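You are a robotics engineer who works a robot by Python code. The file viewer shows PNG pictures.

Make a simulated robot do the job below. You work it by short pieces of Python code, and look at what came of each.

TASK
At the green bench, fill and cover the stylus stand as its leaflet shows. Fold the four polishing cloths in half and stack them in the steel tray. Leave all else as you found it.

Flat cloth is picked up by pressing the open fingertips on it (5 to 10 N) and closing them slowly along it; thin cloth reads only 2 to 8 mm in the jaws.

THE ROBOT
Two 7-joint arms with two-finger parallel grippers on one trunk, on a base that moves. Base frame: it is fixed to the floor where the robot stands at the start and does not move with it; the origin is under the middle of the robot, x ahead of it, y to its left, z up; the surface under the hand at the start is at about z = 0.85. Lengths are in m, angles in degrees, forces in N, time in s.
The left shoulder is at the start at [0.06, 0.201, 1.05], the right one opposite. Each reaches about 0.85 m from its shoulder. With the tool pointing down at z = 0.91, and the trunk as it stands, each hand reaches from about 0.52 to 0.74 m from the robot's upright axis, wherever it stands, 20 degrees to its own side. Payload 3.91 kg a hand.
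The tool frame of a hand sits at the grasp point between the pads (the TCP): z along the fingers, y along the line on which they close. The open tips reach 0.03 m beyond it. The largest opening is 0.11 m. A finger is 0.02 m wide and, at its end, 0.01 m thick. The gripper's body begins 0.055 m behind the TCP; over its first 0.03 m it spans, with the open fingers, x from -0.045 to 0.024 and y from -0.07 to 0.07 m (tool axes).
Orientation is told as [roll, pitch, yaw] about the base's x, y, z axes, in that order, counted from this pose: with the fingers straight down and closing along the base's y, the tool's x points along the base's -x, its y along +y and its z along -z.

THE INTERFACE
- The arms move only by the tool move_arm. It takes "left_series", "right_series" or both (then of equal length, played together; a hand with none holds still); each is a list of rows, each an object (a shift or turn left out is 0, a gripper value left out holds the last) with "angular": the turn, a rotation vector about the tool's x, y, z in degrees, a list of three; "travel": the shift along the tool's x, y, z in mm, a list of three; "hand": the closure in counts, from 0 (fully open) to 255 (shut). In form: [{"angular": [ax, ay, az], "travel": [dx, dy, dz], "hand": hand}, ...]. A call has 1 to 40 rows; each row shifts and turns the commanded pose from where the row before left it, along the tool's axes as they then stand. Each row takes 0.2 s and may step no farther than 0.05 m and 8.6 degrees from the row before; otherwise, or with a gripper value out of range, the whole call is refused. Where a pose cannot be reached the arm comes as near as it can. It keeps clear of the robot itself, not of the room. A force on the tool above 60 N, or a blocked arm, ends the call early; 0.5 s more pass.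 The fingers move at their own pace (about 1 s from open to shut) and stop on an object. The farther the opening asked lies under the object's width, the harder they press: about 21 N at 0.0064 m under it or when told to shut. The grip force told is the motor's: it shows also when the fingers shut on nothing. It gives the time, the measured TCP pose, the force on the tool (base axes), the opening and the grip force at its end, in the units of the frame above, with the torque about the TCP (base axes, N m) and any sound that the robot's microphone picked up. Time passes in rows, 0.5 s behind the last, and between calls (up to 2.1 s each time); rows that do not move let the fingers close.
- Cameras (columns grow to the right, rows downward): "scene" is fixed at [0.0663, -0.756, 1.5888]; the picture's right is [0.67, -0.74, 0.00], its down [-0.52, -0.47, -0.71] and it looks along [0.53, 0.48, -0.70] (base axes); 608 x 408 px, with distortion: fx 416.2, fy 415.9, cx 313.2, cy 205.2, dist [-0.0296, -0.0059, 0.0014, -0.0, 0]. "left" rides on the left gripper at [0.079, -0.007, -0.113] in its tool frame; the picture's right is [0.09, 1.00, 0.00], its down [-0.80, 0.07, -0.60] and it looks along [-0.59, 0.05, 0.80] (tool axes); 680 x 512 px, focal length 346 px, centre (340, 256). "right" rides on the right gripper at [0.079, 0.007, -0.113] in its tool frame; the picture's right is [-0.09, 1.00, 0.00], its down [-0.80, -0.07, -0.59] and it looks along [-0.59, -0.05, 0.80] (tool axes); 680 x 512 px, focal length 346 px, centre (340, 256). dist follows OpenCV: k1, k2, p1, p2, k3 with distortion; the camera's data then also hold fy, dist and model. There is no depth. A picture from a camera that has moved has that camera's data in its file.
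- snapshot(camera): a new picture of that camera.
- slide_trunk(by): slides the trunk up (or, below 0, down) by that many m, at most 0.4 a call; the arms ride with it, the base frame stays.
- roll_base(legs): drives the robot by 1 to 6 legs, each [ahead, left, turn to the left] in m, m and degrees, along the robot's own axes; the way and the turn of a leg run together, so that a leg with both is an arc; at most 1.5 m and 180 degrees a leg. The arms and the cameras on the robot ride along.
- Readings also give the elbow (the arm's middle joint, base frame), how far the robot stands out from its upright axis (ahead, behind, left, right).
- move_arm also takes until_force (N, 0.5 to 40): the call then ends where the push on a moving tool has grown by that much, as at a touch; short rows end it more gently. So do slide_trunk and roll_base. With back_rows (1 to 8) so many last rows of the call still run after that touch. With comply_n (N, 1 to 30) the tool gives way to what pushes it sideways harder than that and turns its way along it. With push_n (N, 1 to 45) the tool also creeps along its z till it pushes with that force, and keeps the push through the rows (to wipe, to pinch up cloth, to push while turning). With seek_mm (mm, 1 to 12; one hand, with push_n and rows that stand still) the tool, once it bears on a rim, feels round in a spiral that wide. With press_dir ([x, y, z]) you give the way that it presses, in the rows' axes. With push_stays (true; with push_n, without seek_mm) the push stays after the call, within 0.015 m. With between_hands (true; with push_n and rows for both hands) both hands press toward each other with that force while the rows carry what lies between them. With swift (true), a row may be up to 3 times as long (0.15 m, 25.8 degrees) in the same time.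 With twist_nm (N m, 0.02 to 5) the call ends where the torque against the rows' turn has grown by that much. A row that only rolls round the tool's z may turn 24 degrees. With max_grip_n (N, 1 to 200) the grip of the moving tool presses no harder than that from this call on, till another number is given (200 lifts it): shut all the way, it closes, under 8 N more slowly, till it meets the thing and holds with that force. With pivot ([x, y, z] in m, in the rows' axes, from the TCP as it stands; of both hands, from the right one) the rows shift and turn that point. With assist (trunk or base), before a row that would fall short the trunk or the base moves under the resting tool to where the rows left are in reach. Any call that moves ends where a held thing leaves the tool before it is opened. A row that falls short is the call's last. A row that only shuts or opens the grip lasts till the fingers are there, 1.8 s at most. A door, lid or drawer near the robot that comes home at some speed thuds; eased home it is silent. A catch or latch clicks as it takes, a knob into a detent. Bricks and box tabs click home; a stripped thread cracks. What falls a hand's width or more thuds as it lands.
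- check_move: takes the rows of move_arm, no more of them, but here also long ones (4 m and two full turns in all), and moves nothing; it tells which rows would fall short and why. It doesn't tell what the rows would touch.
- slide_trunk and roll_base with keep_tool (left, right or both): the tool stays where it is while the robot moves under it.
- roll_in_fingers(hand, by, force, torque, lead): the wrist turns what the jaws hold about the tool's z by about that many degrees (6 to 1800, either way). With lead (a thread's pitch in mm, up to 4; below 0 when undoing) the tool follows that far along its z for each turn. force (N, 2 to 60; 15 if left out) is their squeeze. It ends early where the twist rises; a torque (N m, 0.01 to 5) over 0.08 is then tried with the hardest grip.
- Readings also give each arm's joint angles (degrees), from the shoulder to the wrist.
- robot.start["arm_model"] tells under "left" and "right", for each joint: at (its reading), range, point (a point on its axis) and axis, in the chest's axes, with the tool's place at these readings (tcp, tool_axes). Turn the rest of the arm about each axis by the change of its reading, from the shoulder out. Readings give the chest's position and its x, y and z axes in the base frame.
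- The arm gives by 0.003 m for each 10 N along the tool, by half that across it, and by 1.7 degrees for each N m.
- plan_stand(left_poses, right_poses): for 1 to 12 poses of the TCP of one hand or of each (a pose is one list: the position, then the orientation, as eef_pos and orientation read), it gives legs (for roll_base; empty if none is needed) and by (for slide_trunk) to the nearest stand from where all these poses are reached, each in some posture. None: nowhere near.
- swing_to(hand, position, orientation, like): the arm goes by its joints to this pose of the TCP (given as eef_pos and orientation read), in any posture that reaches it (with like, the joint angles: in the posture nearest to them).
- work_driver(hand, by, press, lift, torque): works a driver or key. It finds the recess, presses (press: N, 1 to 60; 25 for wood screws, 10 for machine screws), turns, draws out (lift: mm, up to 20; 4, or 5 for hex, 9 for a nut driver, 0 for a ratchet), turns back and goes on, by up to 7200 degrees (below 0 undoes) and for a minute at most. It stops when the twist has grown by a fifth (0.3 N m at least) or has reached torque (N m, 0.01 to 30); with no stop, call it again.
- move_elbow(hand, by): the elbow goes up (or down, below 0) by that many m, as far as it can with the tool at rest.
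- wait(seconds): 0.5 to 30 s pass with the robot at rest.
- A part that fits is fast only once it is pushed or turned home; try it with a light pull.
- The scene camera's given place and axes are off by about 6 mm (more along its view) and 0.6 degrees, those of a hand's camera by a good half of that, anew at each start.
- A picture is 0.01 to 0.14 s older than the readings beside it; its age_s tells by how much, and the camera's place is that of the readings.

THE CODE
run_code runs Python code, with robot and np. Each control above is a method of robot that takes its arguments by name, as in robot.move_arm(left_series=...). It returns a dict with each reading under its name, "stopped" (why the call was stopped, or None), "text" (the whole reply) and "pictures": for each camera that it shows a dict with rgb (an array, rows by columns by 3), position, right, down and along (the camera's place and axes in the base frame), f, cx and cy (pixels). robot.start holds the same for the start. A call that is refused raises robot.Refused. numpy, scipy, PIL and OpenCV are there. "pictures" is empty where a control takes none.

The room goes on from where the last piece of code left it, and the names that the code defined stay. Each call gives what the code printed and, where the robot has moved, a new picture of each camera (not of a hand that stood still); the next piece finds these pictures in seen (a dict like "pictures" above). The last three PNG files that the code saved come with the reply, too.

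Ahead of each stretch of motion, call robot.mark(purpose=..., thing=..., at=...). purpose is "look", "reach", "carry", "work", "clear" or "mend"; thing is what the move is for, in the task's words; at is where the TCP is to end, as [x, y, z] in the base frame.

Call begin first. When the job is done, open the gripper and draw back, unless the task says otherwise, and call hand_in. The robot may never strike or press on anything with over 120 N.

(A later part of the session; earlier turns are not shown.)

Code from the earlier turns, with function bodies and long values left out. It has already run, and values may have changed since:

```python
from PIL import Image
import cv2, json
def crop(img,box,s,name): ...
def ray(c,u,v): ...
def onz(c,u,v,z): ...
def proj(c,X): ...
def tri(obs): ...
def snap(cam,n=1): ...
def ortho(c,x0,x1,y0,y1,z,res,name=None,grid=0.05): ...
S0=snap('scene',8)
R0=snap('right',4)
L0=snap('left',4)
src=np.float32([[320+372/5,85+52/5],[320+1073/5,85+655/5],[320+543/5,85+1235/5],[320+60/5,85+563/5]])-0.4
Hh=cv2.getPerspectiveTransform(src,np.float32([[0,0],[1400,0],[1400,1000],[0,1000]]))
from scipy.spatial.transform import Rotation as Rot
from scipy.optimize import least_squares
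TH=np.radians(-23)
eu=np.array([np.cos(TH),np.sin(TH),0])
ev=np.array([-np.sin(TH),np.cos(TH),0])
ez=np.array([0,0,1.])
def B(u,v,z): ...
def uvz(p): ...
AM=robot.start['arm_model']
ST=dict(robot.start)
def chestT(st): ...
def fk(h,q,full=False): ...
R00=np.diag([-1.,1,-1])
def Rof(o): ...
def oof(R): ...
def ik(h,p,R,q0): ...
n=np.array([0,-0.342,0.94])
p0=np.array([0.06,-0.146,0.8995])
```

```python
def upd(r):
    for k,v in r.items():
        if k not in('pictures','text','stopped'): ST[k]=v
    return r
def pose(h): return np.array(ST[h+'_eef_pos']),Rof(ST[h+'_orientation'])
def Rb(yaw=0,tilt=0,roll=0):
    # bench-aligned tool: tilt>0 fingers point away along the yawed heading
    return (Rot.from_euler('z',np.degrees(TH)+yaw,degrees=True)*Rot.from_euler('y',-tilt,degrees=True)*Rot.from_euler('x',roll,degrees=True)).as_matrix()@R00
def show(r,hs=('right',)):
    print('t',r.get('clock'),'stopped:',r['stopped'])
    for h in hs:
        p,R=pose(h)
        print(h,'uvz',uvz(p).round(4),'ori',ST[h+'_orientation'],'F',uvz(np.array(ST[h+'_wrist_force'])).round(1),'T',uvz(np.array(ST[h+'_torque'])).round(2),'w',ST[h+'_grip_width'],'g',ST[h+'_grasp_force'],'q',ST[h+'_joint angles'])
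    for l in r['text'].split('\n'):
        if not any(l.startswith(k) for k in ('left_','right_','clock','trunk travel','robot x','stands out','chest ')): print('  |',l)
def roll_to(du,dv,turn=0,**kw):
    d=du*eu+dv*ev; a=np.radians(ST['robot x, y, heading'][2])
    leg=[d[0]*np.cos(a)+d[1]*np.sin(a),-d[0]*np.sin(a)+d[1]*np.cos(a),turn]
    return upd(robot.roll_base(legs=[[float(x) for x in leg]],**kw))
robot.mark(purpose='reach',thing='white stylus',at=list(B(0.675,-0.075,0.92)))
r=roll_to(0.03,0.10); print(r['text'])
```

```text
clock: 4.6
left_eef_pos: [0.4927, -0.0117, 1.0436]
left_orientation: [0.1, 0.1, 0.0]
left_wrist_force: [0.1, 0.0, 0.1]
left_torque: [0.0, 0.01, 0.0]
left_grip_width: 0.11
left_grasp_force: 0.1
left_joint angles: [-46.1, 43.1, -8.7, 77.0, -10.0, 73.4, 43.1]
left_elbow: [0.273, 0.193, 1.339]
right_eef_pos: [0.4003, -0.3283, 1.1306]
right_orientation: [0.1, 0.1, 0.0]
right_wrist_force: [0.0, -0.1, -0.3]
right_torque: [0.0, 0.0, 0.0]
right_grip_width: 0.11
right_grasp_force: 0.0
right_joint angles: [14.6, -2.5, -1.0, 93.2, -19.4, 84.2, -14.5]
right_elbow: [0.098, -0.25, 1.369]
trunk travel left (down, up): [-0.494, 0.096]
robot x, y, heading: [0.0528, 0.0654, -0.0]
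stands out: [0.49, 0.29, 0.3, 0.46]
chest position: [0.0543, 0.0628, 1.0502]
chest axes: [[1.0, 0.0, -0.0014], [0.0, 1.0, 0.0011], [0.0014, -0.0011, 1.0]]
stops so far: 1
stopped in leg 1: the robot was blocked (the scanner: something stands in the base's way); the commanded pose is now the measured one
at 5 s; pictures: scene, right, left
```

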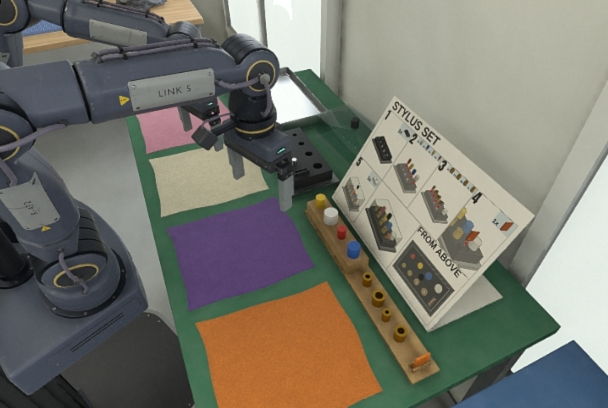

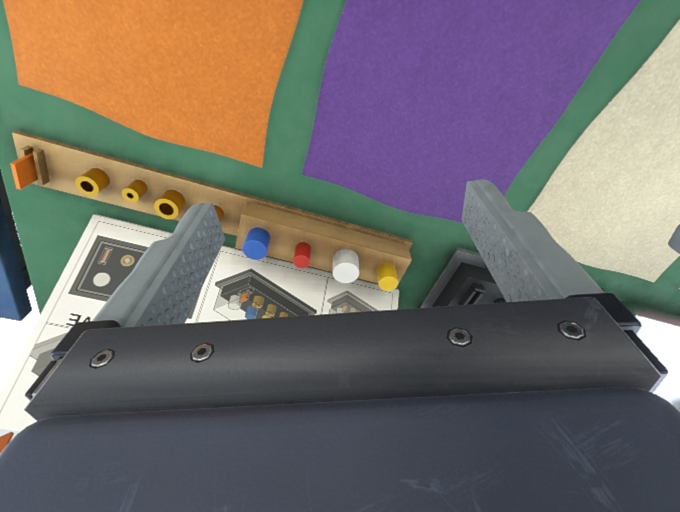

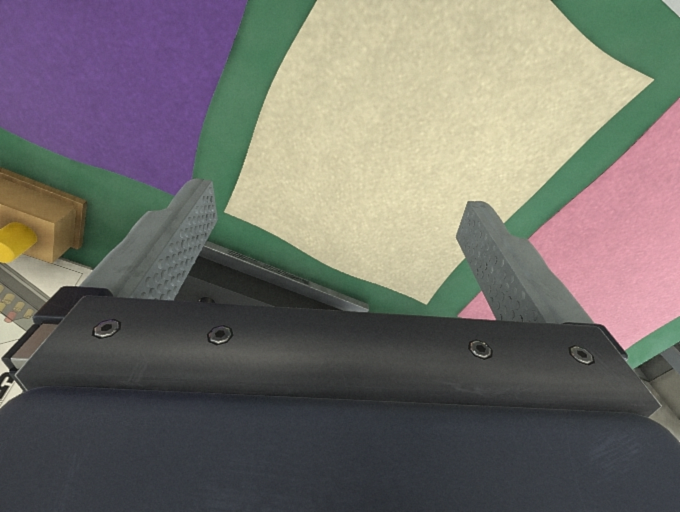

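```python
from scipy.spatial.transform import Slerp
from scipy.interpolate import PchipInterpolator
def cnt(w): return int(np.clip(round(255*(1-w/0.11)),0,255))
def path(p0,R0,wps,n=None,v=0.03,wdeg=6.0,ease=True,rnd=0.03):
    """poses along p0->wps (corners rounded), eased"""
    Ps=[np.array(p0)]+[np.array(w[0],float) for w in wps]; Rs=[R0]+[w[1] for w in wps]
    L=[max(np.linalg.norm(Ps[i+1]-Ps[i])/v,np.degrees(Rot.from_matrix(Rs[i+1]@Rs[i].T).magnitude())/wdeg,1e-3) for i in range(len(wps))]
    s=np.r_[0,np.cumsum(L)]
    if n is None: n=int(np.ceil(s[-1]*(1.3 if ease else 1)))+(1 if ease else 0)
    t=np.arange(1,n+1)/n
    if ease:
        a=0.23; tt=np.where(t<a,t*t/(2*a),np.where(t>1-a,1-a-(1-t)**2/(2*a),t-a/2))/(1-a)
    else: tt=t
    sl=Slerp(s,Rot.from_matrix(np.array(Rs))); Ps=np.array(Ps)
    def at(x):
        p=np.array([np.interp(x,s,Ps[:,k]) for k in range(3)])
        for i in range(1,len(s)-1):
            d=min(rnd/v,L[i-1]/2,L[i]/2)
            if d>0 and abs(x-s[i])<d:
                a_=np.array([np.interp(s[i]-d,s,Ps[:,k]) for k in range(3)]); b_=np.array([np.interp(s[i]+d,s,Ps[:,k]) for k in range(3)])
                w=(x-s[i]+d)/(2*d); p=(1-w)**2*a_+2*w*(1-w)*Ps[i]+w*w*b_
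        return p
    return [(at(min(x*s[-1],s[-1])),sl(min(x*s[-1],s[-1])).as_matrix()) for x in tt]
def torows(p,R,poses,hand=None):
    rows=[]
    for i,(p1,R1) in enumerate(poses):
        row=dict(travel=[float(x) for x in R.T@(p1-p)*1000],angular=[float(x) for x in Rot.from_matrix(R.T@R1).as_rotvec(degrees=True)])
        if hand is not None:
            hh=hand(i,len(poses)) if callable(hand) else hand
            if hh is not None: row['hand']=int(hh)
        rows.append(row); p,R=p1,R1
    return rows
def plan(h,wps,hand=None,**kw):
    p,R=pose(h); return torows(p,R,path(p,R,wps,**kw),hand)
def go(h,wps,hand=None,opts={},chk=False,**kw):
    rows=plan(h,wps,hand,**kw)
    if chk:
        t=robot.check_move(**{h+'_series':rows})['text']
        if 'every row is in reach' not in t: print(t); raise Exception('not reachable')
    r=upd(robot.move_arm(**{h+'_series':rows},**opts)); show(r,(h,)); return r
def plan2(wl,wr,hl=None,hr=None,n=None,**kw):
    if n is None: n=max(len(plan('left',wl,**kw)),len(plan('right',wr,**kw)))
    return dict(left_series=plan('left',wl,hl,n=n,**kw),right_series=plan('right',wr,hr,n=n,**kw))
def go2(wl,wr,hl=None,hr=None,opts={},chk=True,**kw):
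    a=plan2(wl,wr,hl,hr,**kw)
    if chk:
        t=robot.check_move(**a)['text']
        if 'every row is in reach' not in t: print(t); raise Exception('not reachable')
    r=upd(robot.move_arm(**a,**opts)); show(r,('left','right')); return r
R1=snap('right',4); L1=snap('left',4); S1=snap('scene',4)
RT=Rb(0,20)
for name,p in dict(red=B(0.735,0.26,0.99),plate=B(0.67,-0.45,0.9)).items():
    print(name,robot.check_move(right_series=plan('right',[(p,RT)],n=30))['text'])
robot.mark(purpose='reach',thing='white stylus',at=list(B(0.61,-0.06,1.03)))
r=go2([(B(0.44,0.47,1.11),Rb(0,25))],[(B(0.61,-0.06,1.03),RT)])
```

```text
red every row is in reach
plate every row is in reach
t 8.5 stopped: None
left uvz [0.4387 0.4709 1.1105] ori [0.0, -25.0, -22.9] F [-0.3 -0.1 -0.2] T [ 0.01 -0.06 -0.06] w 0.11 g 0.0 q [-15.3, 16.6, -9.3, 88.7, -11.2, 53.3, -15.1]
right uvz [ 0.6078 -0.0598  1.0306] ori [-0.2, -19.9, -22.8] F [ 0.  -0.1 -0.1] T [ 0.   -0.01  0.  ] w 0.11 g 0.0 q [8.6, 12.8, -1.1, 100.3, -32.0, 46.9, 28.0]
  | left joints allow a turn about the tool's z of: [170.0, -240.0]
  | right joints allow a turn about the tool's z of: [150.0, -210.0]
  | stops so far: 1
at 9 s; pictures: scene, right, left
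```

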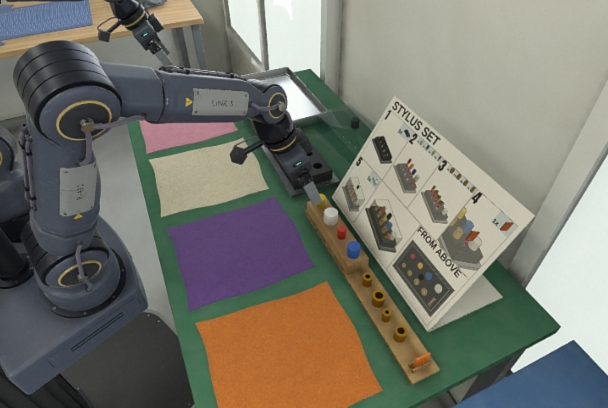

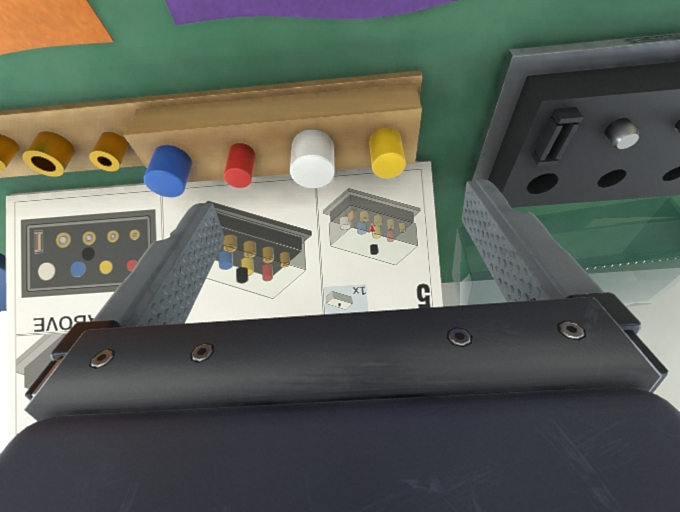

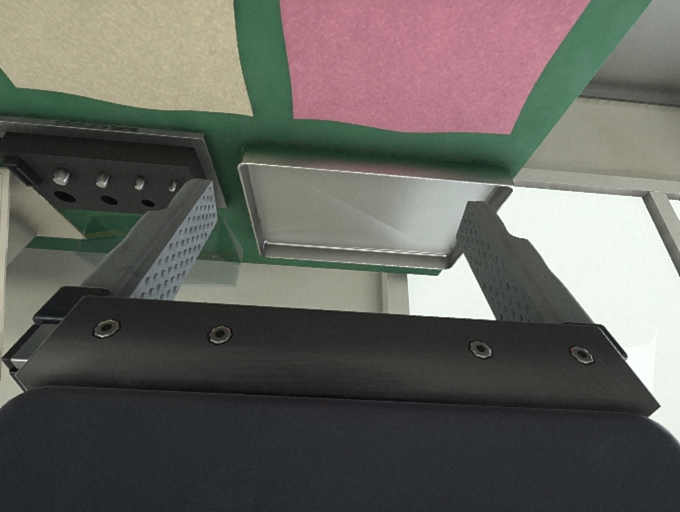

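```python
def snapT(cam,n=4):
    c=snap(cam,n)
    if cam!='scene':
        c['tp'],c['tR']=pose(cam); c['w']=ST[cam+'_grip_width']
    c['cam']=cam
    return c
R2=snapT('right'); L2=snapT('left'); S2=snapT('scene')
def zoom(c,box,s,name=None,step=10,pts=None,gamma=1.0):
    x0,y0,x1,y1=box
    M=np.float32([[s,0,-x0*s],[0,s,-y0*s]])
    src=c['rgb'] if gamma==1 else (255*(c['rgb']/255.)**gamma).astype(np.uint8)
    im=cv2.warpAffine(src,M,(int((x1-x0)*s),int((y1-y0)*s)),flags=cv2.INTER_CUBIC)
    for x in range(int(np.ceil(x0/step)*step),int(x1),step):
        X=int((x-x0)*s); cv2.line(im,(X,0),(X,6),(0,255,255),1); cv2.putText(im,str(x),(X-10,17),0,0.35,(0,255,255),1)
    for y in range(int(np.ceil(y0/step)*step),int(y1),step):
        Y=int((y-y0)*s); cv2.line(im,(0,Y),(6,Y),(0,255,255),1); cv2.putText(im,str(y),(8,Y+4),0,0.35,(0,255,255),1)
    if pts is not None:
        for p in np.asarray(pts).reshape(-1,2):
            if np.all(np.isfinite(p)): cv2.circle(im,(int(round((p[0]-x0)*s*16)),int(round((p[1]-y0)*s*16))),16,(0,255,0),-1,cv2.LINE_AA,4)
    if name: Image.fromarray(im).save(name)
    return im
zoom(R2,(440,20,680,240),5,'a.png',gamma=0.7)
zoom(R2,(0,60,440,330),3.5,'b.png',step=20)
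zoom(L2,(0,100,280,300),5,'c.png',gamma=0.7)
for c in (R2,L2):
    print(c['tR'].T@(c['position']-c['tp']),c['tR'].T@c['right'],c['tR'].T@c['down'],c['tR'].T@c['along'])
```

```text
[ 0.0786684   0.00698084 -0.11177496] [-0.08703312  0.99630297 -0.00164396] [-0.80027485 -0.07092779 -0.59542751] [-0.59327586 -0.05042084  0.80348677]
[ 0.07834336 -0.00712756 -0.11332721] [ 8.85909053e-02  9.96142102e-01 -1.54621217e-04] [-0.80037296  0.07106348 -0.5953251 ] [-0.59291787  0.05281143  0.80356578]
at 9 s; pictures: a.png, b.png, c.png
```

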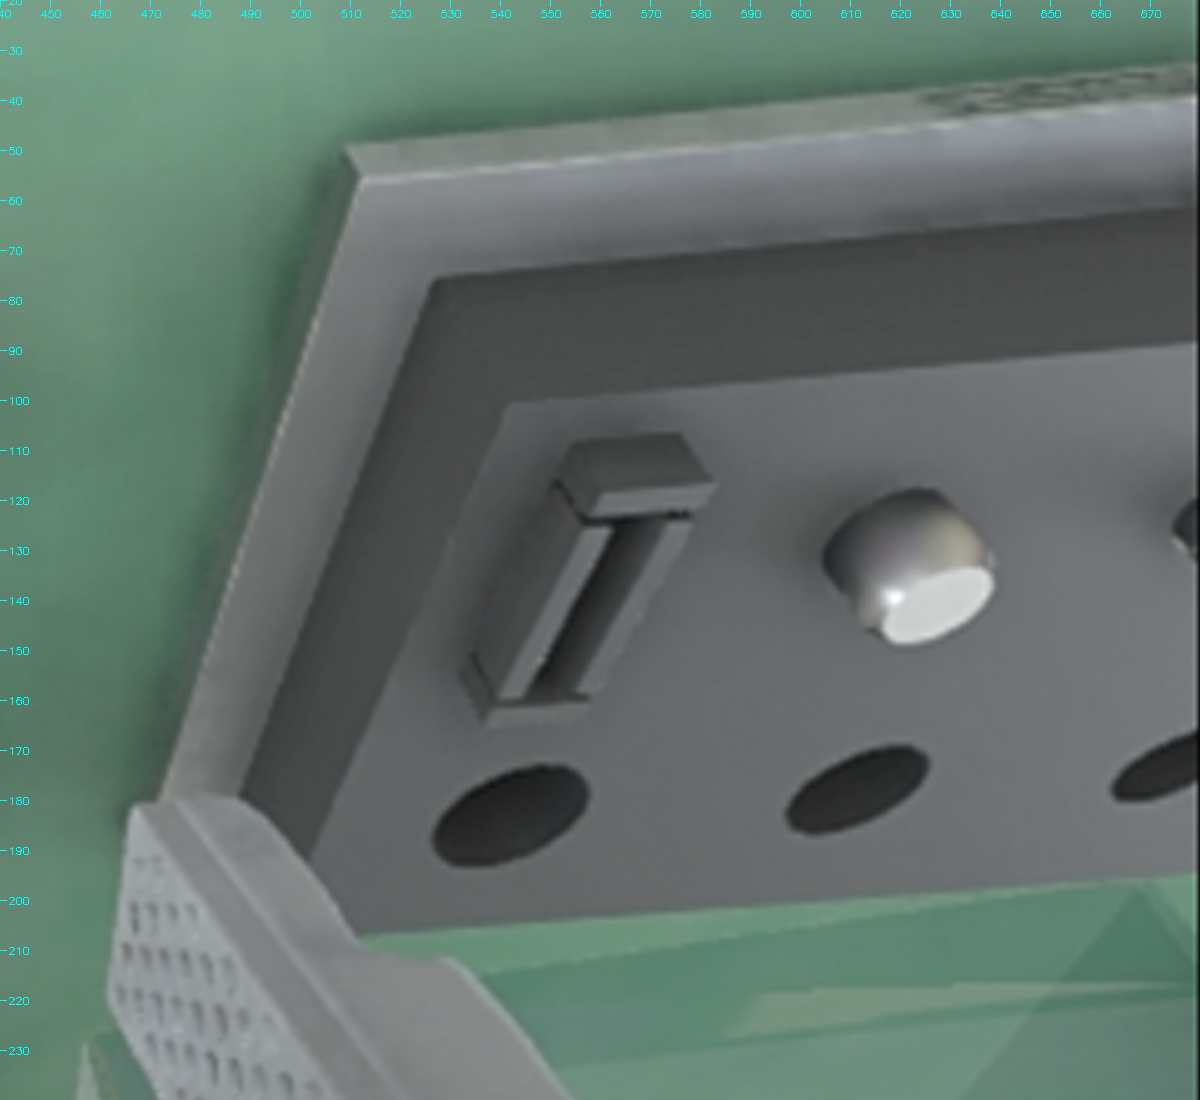

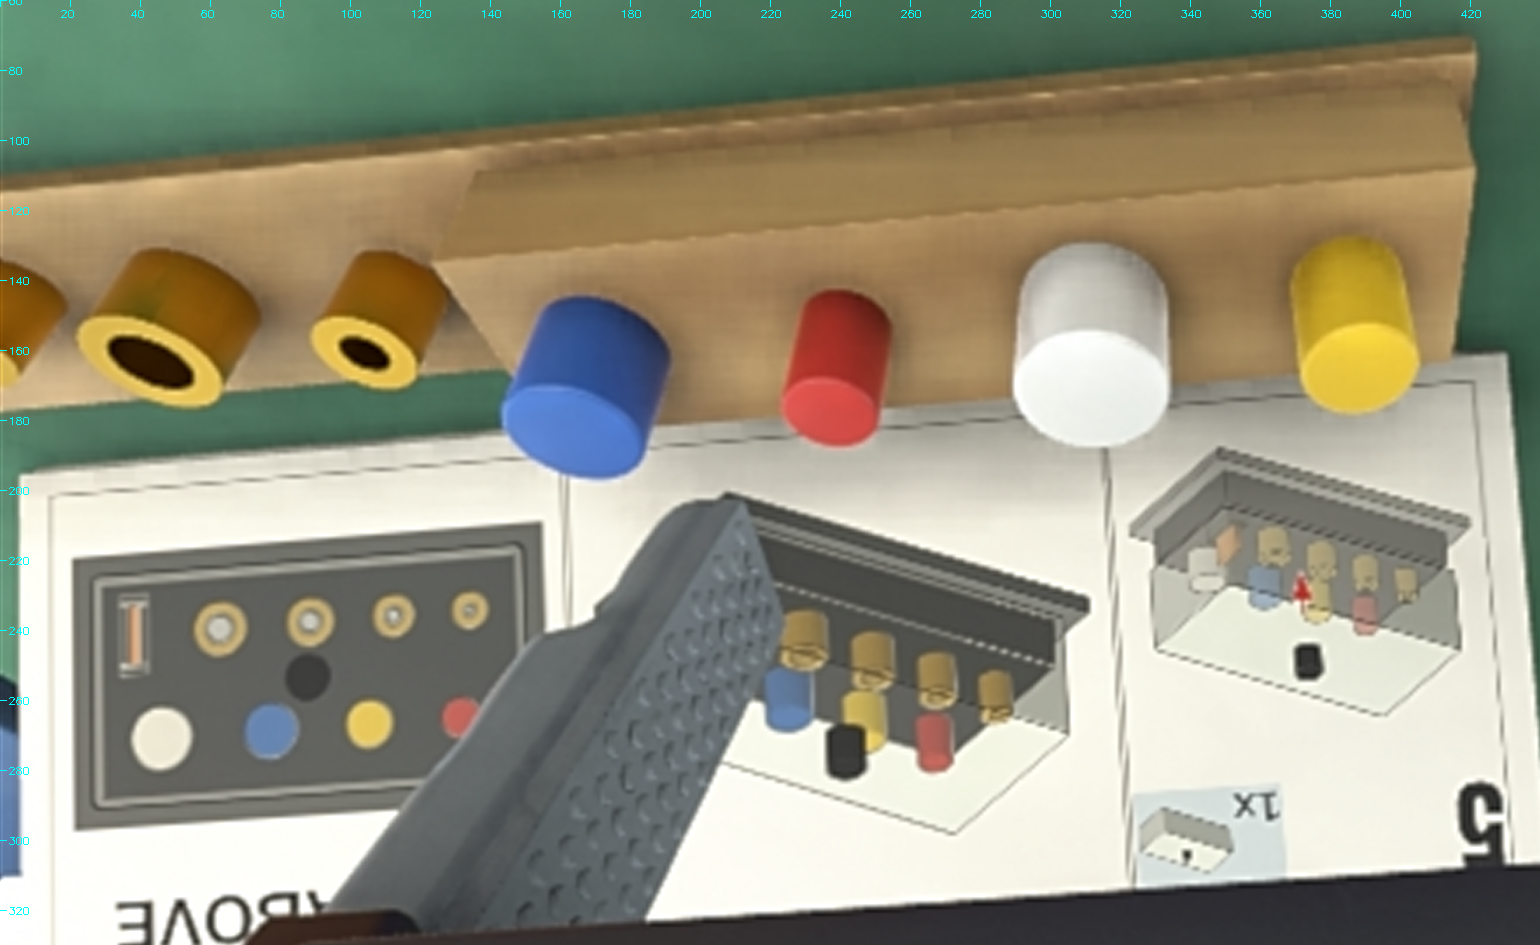

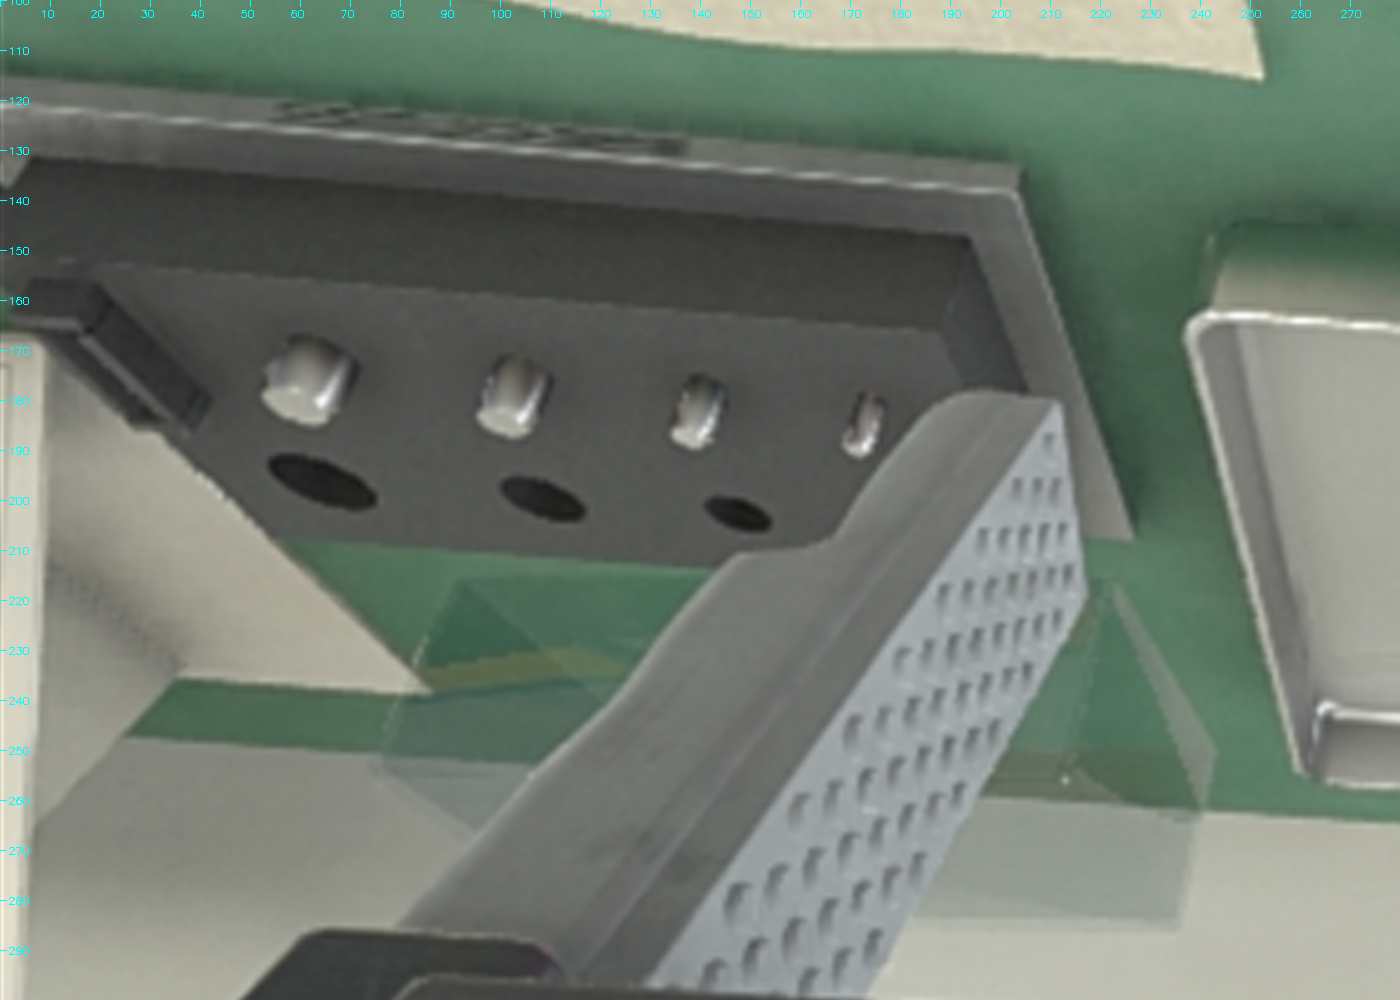

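```python
from scipy.ndimage import map_coordinates, gaussian_filter
def camR(c):
    M=np.array([c['right'],c['down'],c['along']],float).T; U,_,Vt=np.linalg.svd(M); return U@Vt
MT={}
for h in ('left','right'):
    c=robot.start['pictures'][h]; tp=np.array(robot.start[h+'_eef_pos']); tR=Rof(robot.start[h+'_orientation'])
    MT[h]=(tR.T@(c['position']-tp),tR.T@camR(c)); print(h,MT[h][0].round(4),MT[h][1].T.round(4))
def tcp_of(c):
    t,M=MT[c['cam']]; tR=camR(c)@M.T; return np.array(c['position'])-tR@t,tR
for c,n in ((R0,'right'),(R1,'right'),(L0,'left'),(L1,'left'),(S0,'scene'),(S1,'scene')): c['cam']=n; c['w']=0.11
CAL={k:np.zeros(6) for k in ('left','right','scene')}   # mm, deg in camera axes
def cal(c,x=None):
    x=CAL[c['cam']] if x is None else x
    M=camR(c); d=dict(c); d['position']=np.array(c['position'])+M@x[:3]/1000
    M=M@Rot.from_rotvec(x[3:6],degrees=True).as_matrix(); d['right'],d['down'],d['along']=M.T; return d
def Bv(a): a=np.asarray(a,float); return a[...,0:1]*eu+a[...,1:2]*ev+a[...,2:3]*ez
def circ(C,ang): return Bv(np.stack([C[0]+C[3]*np.cos(ang),C[1]+C[3]*np.sin(ang),np.full_like(ang,C[2])],-1))
def edges(c,uv,nr,rng=3.0,thr=4.0):
    if 'g' not in c: c['g']=[gaussian_filter(c['rgb'][...,k].astype(float),0.5) for k in range(3)]
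    ts=np.arange(-rng-0.5,rng+0.51,0.1)
    Q=uv[:,None,:]+ts[None,:,None]*nr[:,None,:]
    I=np.stack([map_coordinates(g,[Q[...,1],Q[...,0]],order=3,mode='nearest',prefilter=True) for g in c['g']],-1)
    G=np.linalg.norm(I[:,10:]-I[:,:-10],axis=-1); tt=ts[5:-5]
    k=G.argmax(1); ok=(k>0)&(k<len(tt)-1)&(G.max(1)>thr)
    H,W=c['rgb'].shape[:2]; ok&=(uv[:,0]>3)&(uv[:,0]<W-4)&(uv[:,1]>3)&(uv[:,1]<H-4)
    return (uv+tt[k][:,None]*nr),ok
def cedges(c,C,arc=(0,360),rng=3,n=48,thr=4):
    a=np.radians(np.linspace(arc[0],arc[1],n,endpoint=False)); cc=cal(c)
    uv=proj(cc,circ(C,a)); t=proj(cc,circ(C,a+0.01))-uv; t/=np.linalg.norm(t,axis=1)[:,None]
    e,ok=edges(c,uv,np.stack([t[:,1],-t[:,0]],1),rng,thr); return e[ok]
def backp(cc,e,z):
    e=np.asarray(e,float).reshape(-1,2)
    if 'dist' in cc:
        K=np.array([[cc['f'],0,cc['cx']],[0,cc['fy'],cc['cy']],[0,0,1]]); xy=cv2.undistortPoints(e[:,None,:],K,np.array(cc['dist'],float))[:,0]
    else: xy=(e-[cc['cx'],cc['cy']])/cc['f']
    d=xy[:,:1]*cc['right']+xy[:,1:]*cc['down']+cc['along']; o=np.array(cc['position'])
    return uvz(o+d*((z-o[2])/d[:,2:3]))
def cres(cc,C,e):
    q=backp(cc,e,C[2]); a=np.arctan2(q[:,1]-C[1],q[:,0]-C[0])
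    uv=proj(cc,circ(C,a)); t=proj(cc,circ(C,a+0.01))-uv; t/=np.linalg.norm(t,axis=1)[:,None]
    return (e-uv)[:,0]*t[:,1]-(e-uv)[:,1]*t[:,0]
def fit1(c,px,z,r,arc=(0,360),rngs=(4,2.5,1.5),thr=4):
    C=np.r_[backp(cal(c),[px],z)[0],r]; cc=cal(c)
    for rng in rngs:
        e=cedges(c,C,arc,rng,thr=thr)
        s=least_squares(lambda x:cres(cc,[x[0],x[1],z,x[2]],e),C[[0,1,3]],loss='soft_l1',f_scale=0.3,x_scale=1e-3); C=np.array([s.x[0],s.x[1],z,s.x[2]])
    e=cedges(c,C,arc,1.5,thr=thr); rs=cres(cc,C,e); return C,e[abs(rs)<0.8],rs.std()
VW=dict(R0=R0,R1=R1,R2=R2,L2=L2,S2=S2)
OBS={}  # (feature,view)->edge px
CIR={}
def addc(f,vn,px,z=None,r=None,**kw):
    if z is None: z=CIR[f][2]
    if r is None: r=CIR[f][3]
    if px is None: px=proj(cal(VW[vn]),Bv(CIR[f][:3]))
    C,e,sd=fit1(VW[vn],px,z,r,**kw); OBS[f,vn]=e; CIR.setdefault(f,C); print(f,vn,(C*1000).round(1),len(e),round(sd,2)); return C
addc('blue','R2',(164,183),0.91,0.0125); addc('red','R2',(237.5,177.5),0.905,0.0085); addc('white','R2',(312,170.5),0.905,0.014); addc('yellow','R2',(388.5,165),0.905,0.0105)
addc('s1','R2',(104,160.5),0.878,0.0095); addc('s2','R2',(43,163),0.878,0.013)
addc('blue','R1',(255,248.5)); addc('red','R1',(301.5,260.5)); addc('white','R1',(346,272)); addc('yellow','R1',(388.5,282)); addc('s2','R1',(166.5,209))
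addc('s3','R1',(130.5,195.5),0.878,0.008); addc('s4','R1',(87,184.5),0.878,0.012)
addc('blue','R0',(317,279.5)); addc('red','R0',(358.5,290)); addc('white','R0',(399.5,299.5),arc=(70,290)); addc('s1','R0',(272,253)); addc('s2','R0',(233.5,241.5),arc=(-80,150)); addc('s4','R0',(162,222))
zoom(R1,(0,130,420,300),3.5,'a.png',step=20,pts=np.vstack([e for (f,v),e in OBS.items() if v=='R1']))
zoom(R0,(80,170,460,320),3.5,'b.png',step=20,pts=np.vstack([e for (f,v),e in OBS.items() if v=='R0']))
zoom(R2,(0,120,420,210),3.5,'c.png',step=20,pts=np.vstack([e for (f,v),e in OBS.items() if v=='R2']))
```

```text
left [ 0.0786 -0.0072 -0.1133] [[ 9.020e-02  9.959e-01 -9.000e-04]
 [-7.999e-01  7.190e-02 -5.958e-01]
 [-5.933e-01  5.450e-02  8.031e-01]]
right [ 0.0783  0.007  -0.112 ] [[-8.670e-02  9.962e-01 -1.000e-04]
 [-8.004e-01 -6.970e-02 -5.954e-01]
 [-5.932e-01 -5.160e-02  8.034e-01]]
blue R2 [ 677.2 -198.7  910.    14.5] 45 0.27
red R2 [ 681.5 -143.   905.    10.5] 46 0.35
white R2 [681.5 -83.9 905.   17.2] 45 0.24
yellow R2 [681.4 -24.5 905.   12.8] 47 0.29
s1 R2 [ 676.2 -257.9  878.    10.9] 48 0.18
s2 R2 [ 673.8 -309.1  878.    14. ] 46 0.19
blue R1 [ 677.6 -192.8  910.    14.3] 44 0.37
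red R1 [ 681.1 -135.5  905.    10.2] 42 0.42
white R1 [681.4 -77.7 905.   16.7] 47 0.23
yellow R1 [681.2 -20.  905.   12.5] 45 0.35
s2 R1 [ 676.  -301.6  878.    10.9] 28 0.66
s3 R1 [ 669.6 -341.6  878.     6.2] 27 0.7
s4 R1 [ 669.2 -389.7  878.     9.5] 31 0.5
blue R0 [ 677.8 -190.   910.    14.2] 43 0.34
red R0 [ 681.8 -131.6  905.    10.1] 44 0.39
white R0 [682.3 -73.9 905.   17. ] 45 0.29
s1 R0 [ 676.2 -248.9  878.     7.7] 31 0.57
s2 R0 [ 673.  -300.5  878.    10.9] 37 0.47
s4 R0 [ 672.3 -389.4  878.     6.4] 48 0.06
at 9 s; pictures: a.png, b.png, c.png
```

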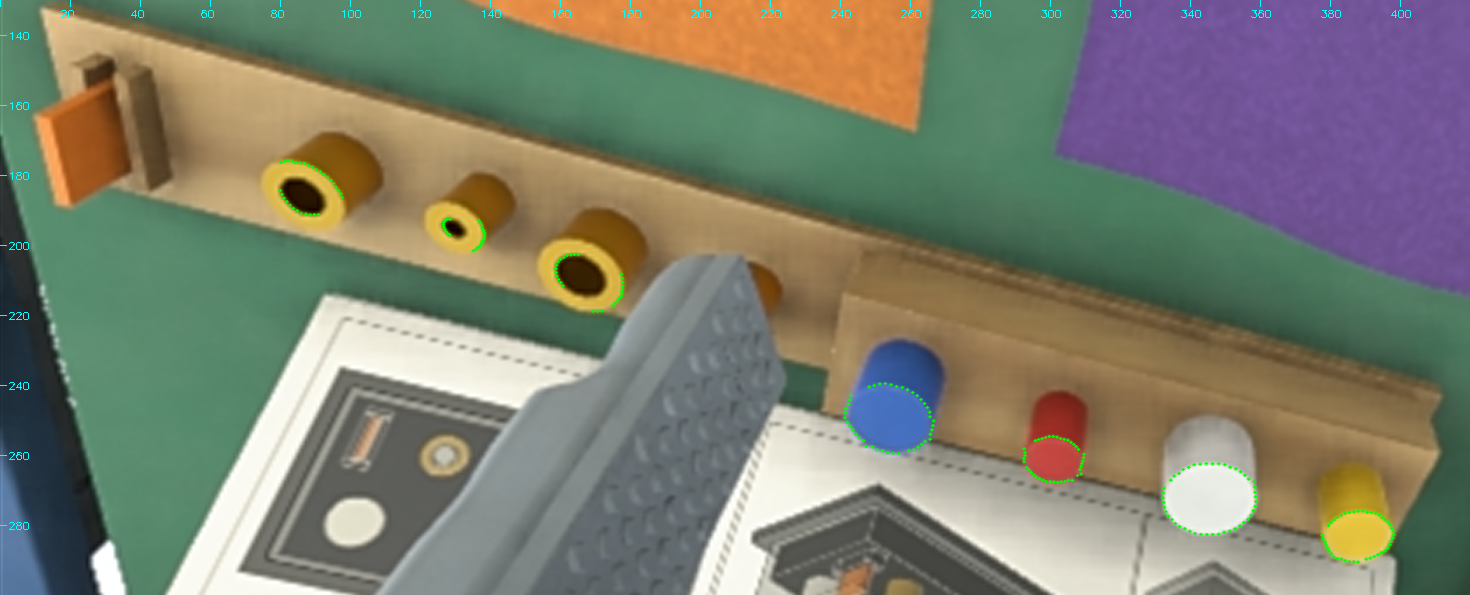

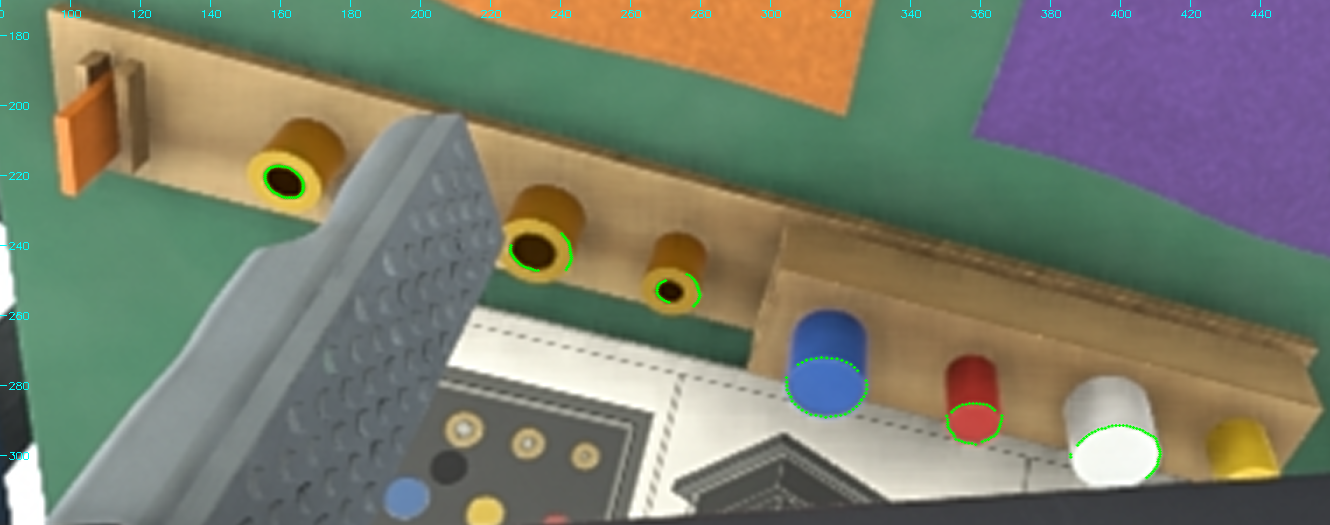

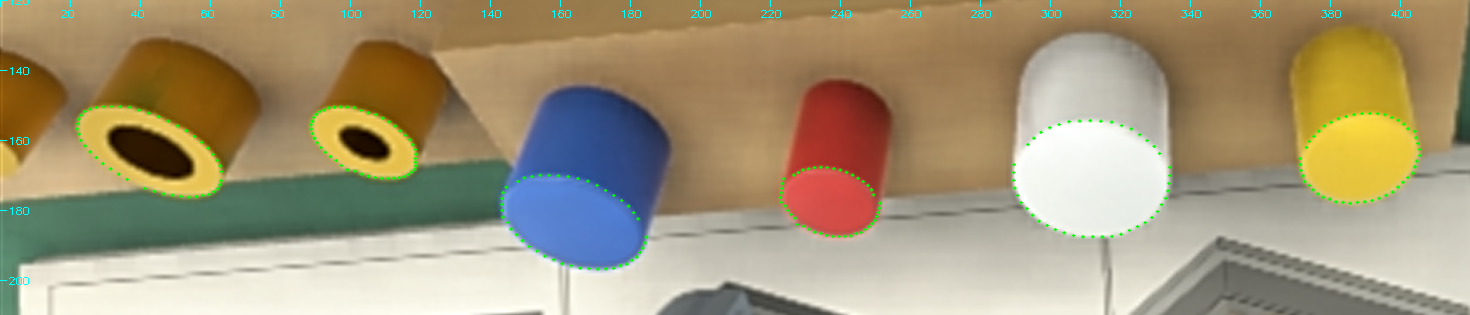

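```python
for k in [k for k in OBS if k[0] in('s1','s2','s3','s4')]: del OBS[k]
for k in('s1','s2','s3','s4'): CIR.pop(k,None)
kw=dict(rngs=(2,1.5,1.2))
addc('b1','R2',(104,160.5),0.885,0.005,**kw); addc('b2','R2',(43,163),0.885,0.008,**kw)
addc('b2','R1',(166,208.5),**kw); addc('b3','R1',(130,195.3),0.885,0.0035,**kw); addc('b4','R1',(86.5,186),0.885,0.0064,**kw)
addc('b1','R0',(271.5,253),**kw); addc('b2','R0',(232.5,241.5),**kw); addc('b4','R0',(161.5,222),**kw)
addc('h4','R2',(542,183),0.89,0.0105); addc('h3','R2',(611.5,178),0.89,0.0085)
addc('h4','L2',(64.5,196.5),**kw); addc('h3','L2',(108.5,200),**kw); addc('h2','L2',(147.5,203),0.89,0.007,**kw)
VW['S0']=S0
for f,px in dict(h1=(294.6,134.7),h2=(301,143.2),h3=(308.4,153.3),h4=(317.3,165.3)).items(): pass
zoom(R2,(170,170,250,260),10,'a.png'); zoom(R2,(440,160,530,250),10,'b.png')
zoom(S0,(270,115,370,270),8,'c.png')
```

```text
b1 R2 [ 670.7 -251.7  885.     5. ] 48 0.09
b2 R2 [ 668.4 -301.4  885.     8. ] 48 0.12
b2 R1 [ 670.1 -302.1  885.     8. ] 48 0.08
b3 R1 [ 664.7 -341.6  885.     3.3] 48 0.08
b4 R1 [ 667.6 -387.   885.     6.4] 48 0.09
b1 R0 [ 672.1 -252.2  885.     4.8] 48 0.09
b2 R0 [ 669.8 -301.9  885.     7.9] 48 0.08
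b4 R0 [ 667.1 -386.7  885.     6.3] 48 0.06
h4 R2 [730.3 115.  890.   12.6] 48 0.12
h3 R2 [730.1 174.5 890.   10.6] 48 0.12
h4 L2 [736.6  99.6 890.   12.6] 48 0.11
h3 L2 [736.5 159.5 890.   10.4] 48 0.1
h2 L2 [736.3 213.2 890.    8.5] 48 0.1
at 9 s; pictures: a.png, b.png, c.png
```

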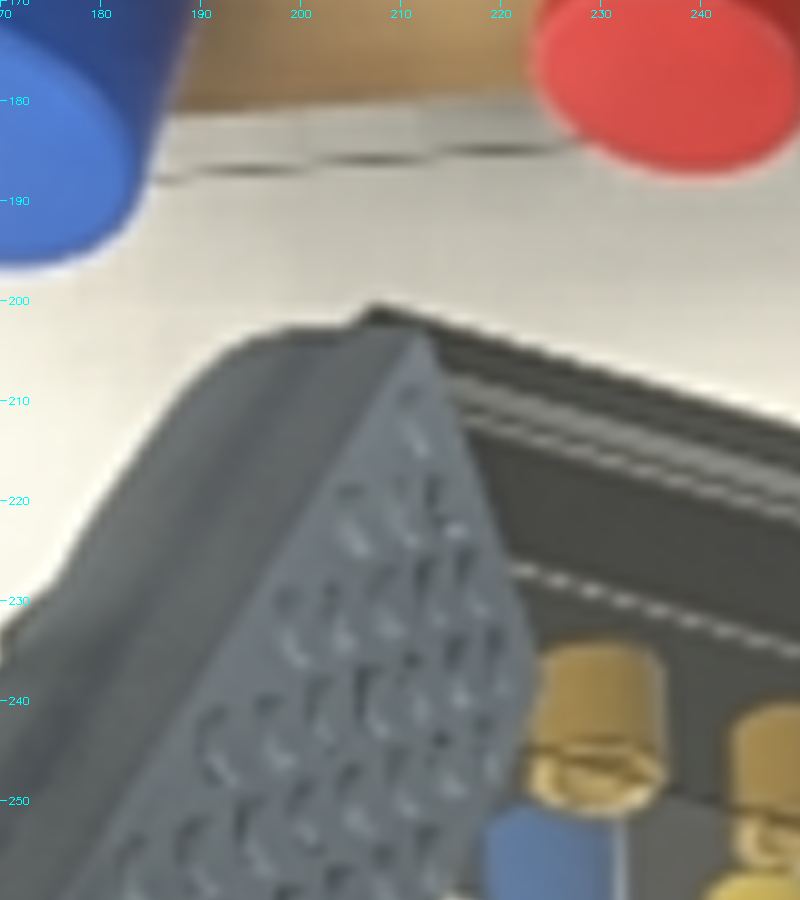

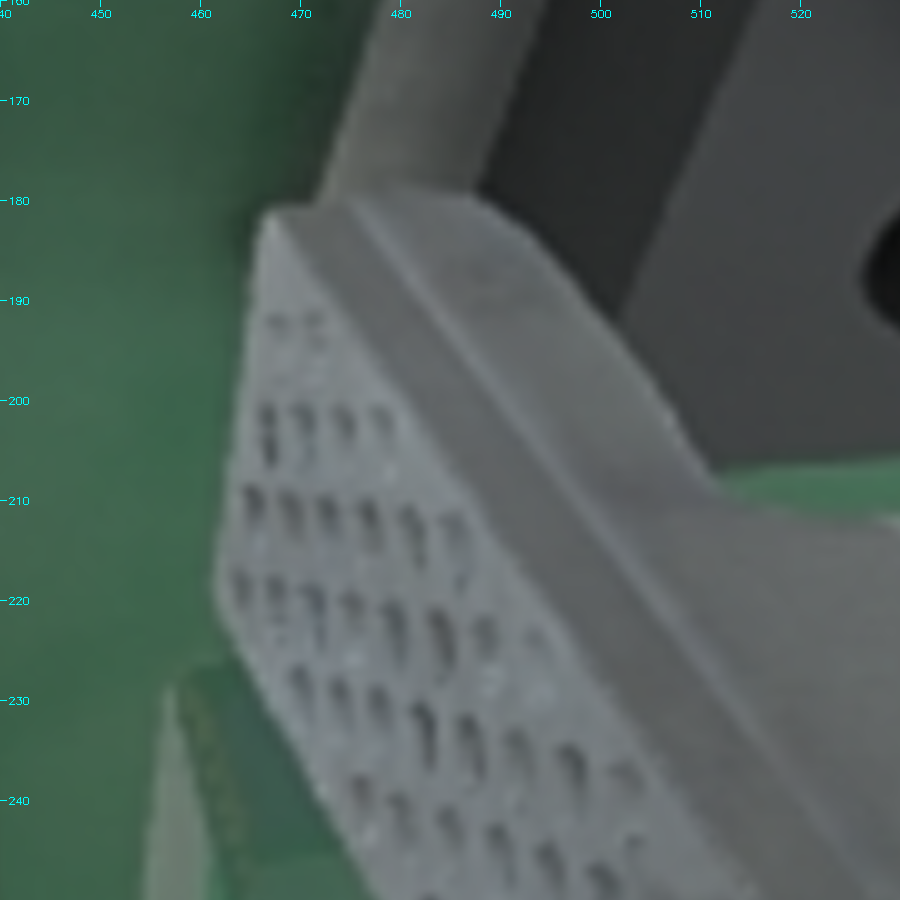

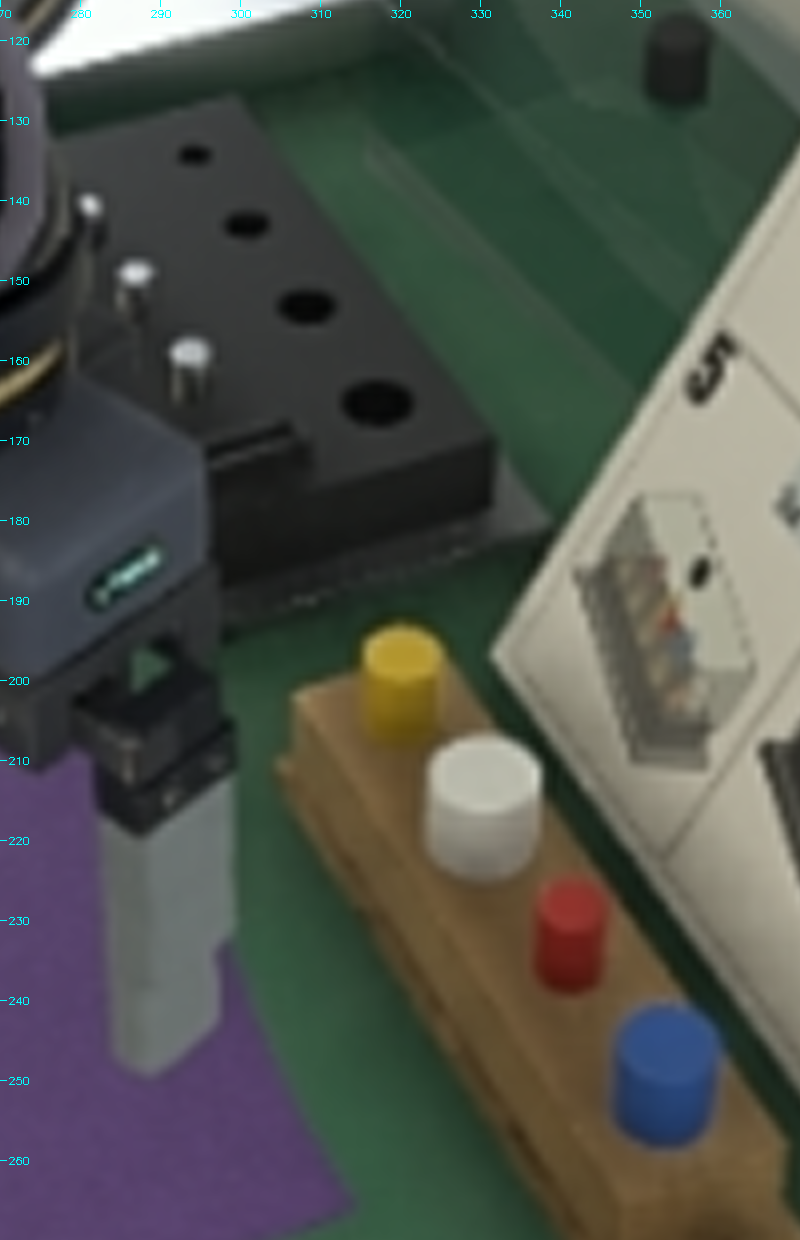

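```python
def stylus_etc():
    for f,px in dict(h2=(300.8,143),h3=(308.3,153.2),h4=(317.1,165.3)).items(): addc(f,'S0',px,**kw)
    addc('h1','S0',(294.3,134.3),0.89,0.0065,rngs=(1.5,1.2))
    for f,px in dict(yellow=(320.2,196.7),white=(330.6,211.8),red=(341.6,228),blue=(353.3,245.3)).items(): addc(f,'S0',px,rngs=(1.5,1.2))
    for f,px in dict(b1=(367.6,276.3),b2=(379,295.3),b4=(400.5,330.5)).items(): addc(f,'S0',px,rngs=(1.2,1.0))
stylus_etc()
PTS={};POBS={}
def addp(f,obs):
    for vn,px in obs.items(): POBS[f,vn]=np.array(px,float)
    o=[(cal(VW[v]),*px) for (ff,v),px in POBS.items() if ff==f]
    X,e=tri(o); PTS[f]=uvz(X); print(f,(PTS[f]*1000).round(1),e)
VW['L0']=L0; VW['L1']=L1
addp('oc',dict(R0=(321.7,203),R1=(261.7,167.3),R2=(113.5,42.5),S0=(327,281.3)))
addp('pc',dict(R0=(358.3,209),R1=(301.5,174.5),R2=(175,24.5),S0=(314.8,265.7)))
addp('st1',dict(R2=(512.3,56.3),L1=(196,244))) if False else None
addp('sfl',dict(R2=(526.7,75.8),L2=(6.5,131.3)))
addp('sbr',dict(R2=(490,207),S0=(331.8,169.8),L2=(55,207.5))) if False else None
TIP={'right':[((0.01,-0.055),(212.3,202.5)),((-0.01,-0.055),(224.3,236.5)),((0.01,0.055),(466,180.7)),((-0.01,0.055),(461.2,220))],
     'left':[((0.01,-0.055),(211.8,180.5)),((-0.01,-0.055),(217,219)),((0.01,0.055),(468.3,201.8)),((-0.01,0.055),(456.3,236.5))]}
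VOFF={}
def ba(verbose=True,sv=0.5,sr=0.05,tipw=1.0):
    cams=['right','left','scene']; cn=[f for f in CIR if any(k[0]==f for k in OBS)]; pn=list(PTS); vs=[v for v in VW if VW[v]['cam']!='scene' and (any(k[1]==v for k in OBS) or any(k[1]==v for k in POBS))]
    x0=np.r_[np.concatenate([CAL[c] for c in cams]),np.concatenate([CIR[f]*1000 for f in cn]),np.concatenate([PTS[f]*1000 for f in pn]),np.concatenate([VOFF.get(v,np.zeros(6)) for v in vs]),30,10]
    def un(x):
        cl={c:x[6*i:6*i+6] for i,c in enumerate(cams)}; k=18
        ci={f:x[k+4*i:k+4*i+4]/1000 for i,f in enumerate(cn)}; k+=4*len(cn)
        pt={f:x[k+3*i:k+3*i+3]/1000 for i,f in enumerate(pn)}; k+=3*len(pn)
        vo={v:x[k+6*i:k+6*i+6] for i,v in enumerate(vs)}; return cl,ci,pt,vo,x[-2:]
    def f(x,det=False):
        cl,ci,pt,vo,tp=un(x); cc={v:cal(VW[v],cl[VW[v]['cam']]+vo.get(v,0)) for v in set([k[1] for k in OBS]+[k[1] for k in POBS])}
        out=[];D={}
        for (ff,v),e in OBS.items():
            rr=cres(cc[v],ci[ff],e[::2]); D[ff,v]=np.sqrt((rr**2).mean()); out.append(rr/0.2*np.sqrt(4/len(rr)))
        for (ff,v),px in POBS.items():
            rr=proj(cc[v],Bv(pt[ff]))-px; D[ff,v]=np.linalg.norm(rr); out.append(rr/0.7)
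        for h,vn in (('right','R2'),('left','L2')):
            p,R=tcp_of(VW[vn]); c=cal(VW[vn],cl[h])
            rr=np.concatenate([proj(c,p+R@np.array([np.sign(a[0])*tp[1]/1000,a[1],tp[0]/1000]))-px for a,px in TIP[h]]); D['tip',h]=np.abs(rr).max(); out.append(rr/0.7*tipw)
        out.append((tp-[30,10])/[0.7,1.0])
        for c in cams: out.append(cl[c]/([6,6,9,.6,.6,.6] if c=='scene' else [3,3,4,.4,.4,.4]))
        for v in vs: out.append(vo[v]/[sv,sv,sv,sr,sr,sr])
        return D if det else np.concatenate(out)
    s=least_squares(f,x0,diff_step=None,x_scale=1.0,loss='soft_l1',f_scale=2.0,max_nfev=15)
    cl,ci,pt,vo,tp=un(s.x); CAL.update(cl); CIR.update(ci); PTS.update(pt); VOFF.update(vo)
    if verbose:
        print('cost',s.cost,'tip',tp.round(2))
        for c in cams: print(c,CAL[c].round(2))
        for k in cn: print(k,(CIR[k]*1000).round(2))
        for k in pn: print(k,(PTS[k]*1000).round(1))
        print({v:vo[v].round(2).tolist() for v in vs})
        print({k:round(float(v),2) for k,v in f(s.x,True).items() if v>0.4})
import time; t0=time.time(); ba(); print(time.time()-t0)
```

```text
h2 S0 [731.2 215.6 890.    7.5] 48 0.06
h3 S0 [730.4 163.6 890.    9.6] 48 0.07
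h4 S0 [730.  106.1 890.   11.9] 48 0.07
h1 S0 [731.1 262.7 890.    5.6] 48 0.07
yellow S0 [678.  -20.9 905.   11.9] 48 0.1
white S0 [677.6 -76.5 905.   16.1] 46 0.25
red S0 [ 678.4 -132.8  905.    10.8] 41 0.47
blue S0 [ 674.5 -191.3  910.    14. ] 43 0.33
b1 S0 [ 671.8 -256.9  885.     4.6] 48 0.09
b2 S0 [ 669.  -306.   885.     7.9] 48 0.07
b4 S0 [ 665.7 -389.3  885.     6.4] 48 0.06
oc [ 602.  -209.4  849.1] [array([-1.7, -0.6]), array([-0.7, -0.2]), array([3.4, 1.2]), array([-0.8, -0.5])]
pc [ 595.2 -162.1  850.5] [array([-1.4, -0.4]), array([-0.6, -0.5]), array([3. , 2.5]), array([-0.9, -0.3])]
sfl [643.5  78.2 866.2] [array([0.1, 1.4]), array([-0.4, -0.8])]
cost 695.4806546514753 tip [28.06  9.41]
right [ 3.09 -0.15  4.53  0.01 -0.85 -0.02]
left [-0.03  0.38  3.6   0.05  0.06  0.06]
scene [ 0.6   1.4  -0.5   0.12  0.05 -0.08]
blue [ 674.57 -193.9   913.68   14.03]
red [ 676.47 -138.16  911.23   10.02]
white [677.54 -81.59 909.94  16.4 ]
yellow [679.66 -24.33 907.18  12.37]
b1 [ 675.41 -254.67  880.48    4.99]
b2 [ 672.2  -304.67  881.69    8.06]
b3 [ 664.19 -342.93  885.29    3.3 ]
b4 [ 667.78 -389.08  884.12    6.4 ]
h4 [732.18 112.88 887.02  12.54]
h3 [730.27 169.31 888.61  10.46]
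h2 [735.54 215.92 890.75   8.35]
h1 [732.6  262.59 890.68   5.6 ]
oc [ 602.5 -210.   849.2]
pc [ 595.7 -162.7  850.3]
sfl [645.1  78.3 865.4]
{'R0': [-0.15, -0.3, 0.54, 0.01, 0.02, 0.03], 'R1': [0.3, -0.23, -0.38, -0.0, 0.06, 0.09], 'R2': [2.46, -0.55, 0.2, 0.04, -0.04, -0.33], 'L2': [0.06, -0.15, -0.05, -0.06, 0.01, 0.07]}
{('h4', 'L2'): 3.84, ('h3', 'L2'): 3.08, ('h2', 'S0'): 0.58, ('h3', 'S0'): 0.89, ('h4', 'S0'): 0.66, ('yellow', 'S0'): 0.51, ('white', 'S0'): 0.42, ('red', 'S0'): 0.51, ('oc', 'R2'): 0.49, ('oc', 'S0'): 1.25, ('pc', 'R0'): 0.94, ('pc', 'R1'): 0.69, ('pc', 'R2'): 1.3, ('pc', 'S0'): 1.26, ('sfl', 'R2'): 2.86, ('sfl', 'L2'): 3.07, ('tip', 'right'): 1.19, ('tip', 'left'): 4.22}
3.2953951358795166
at 9 s; pictures: none, as the robot has not moved
```

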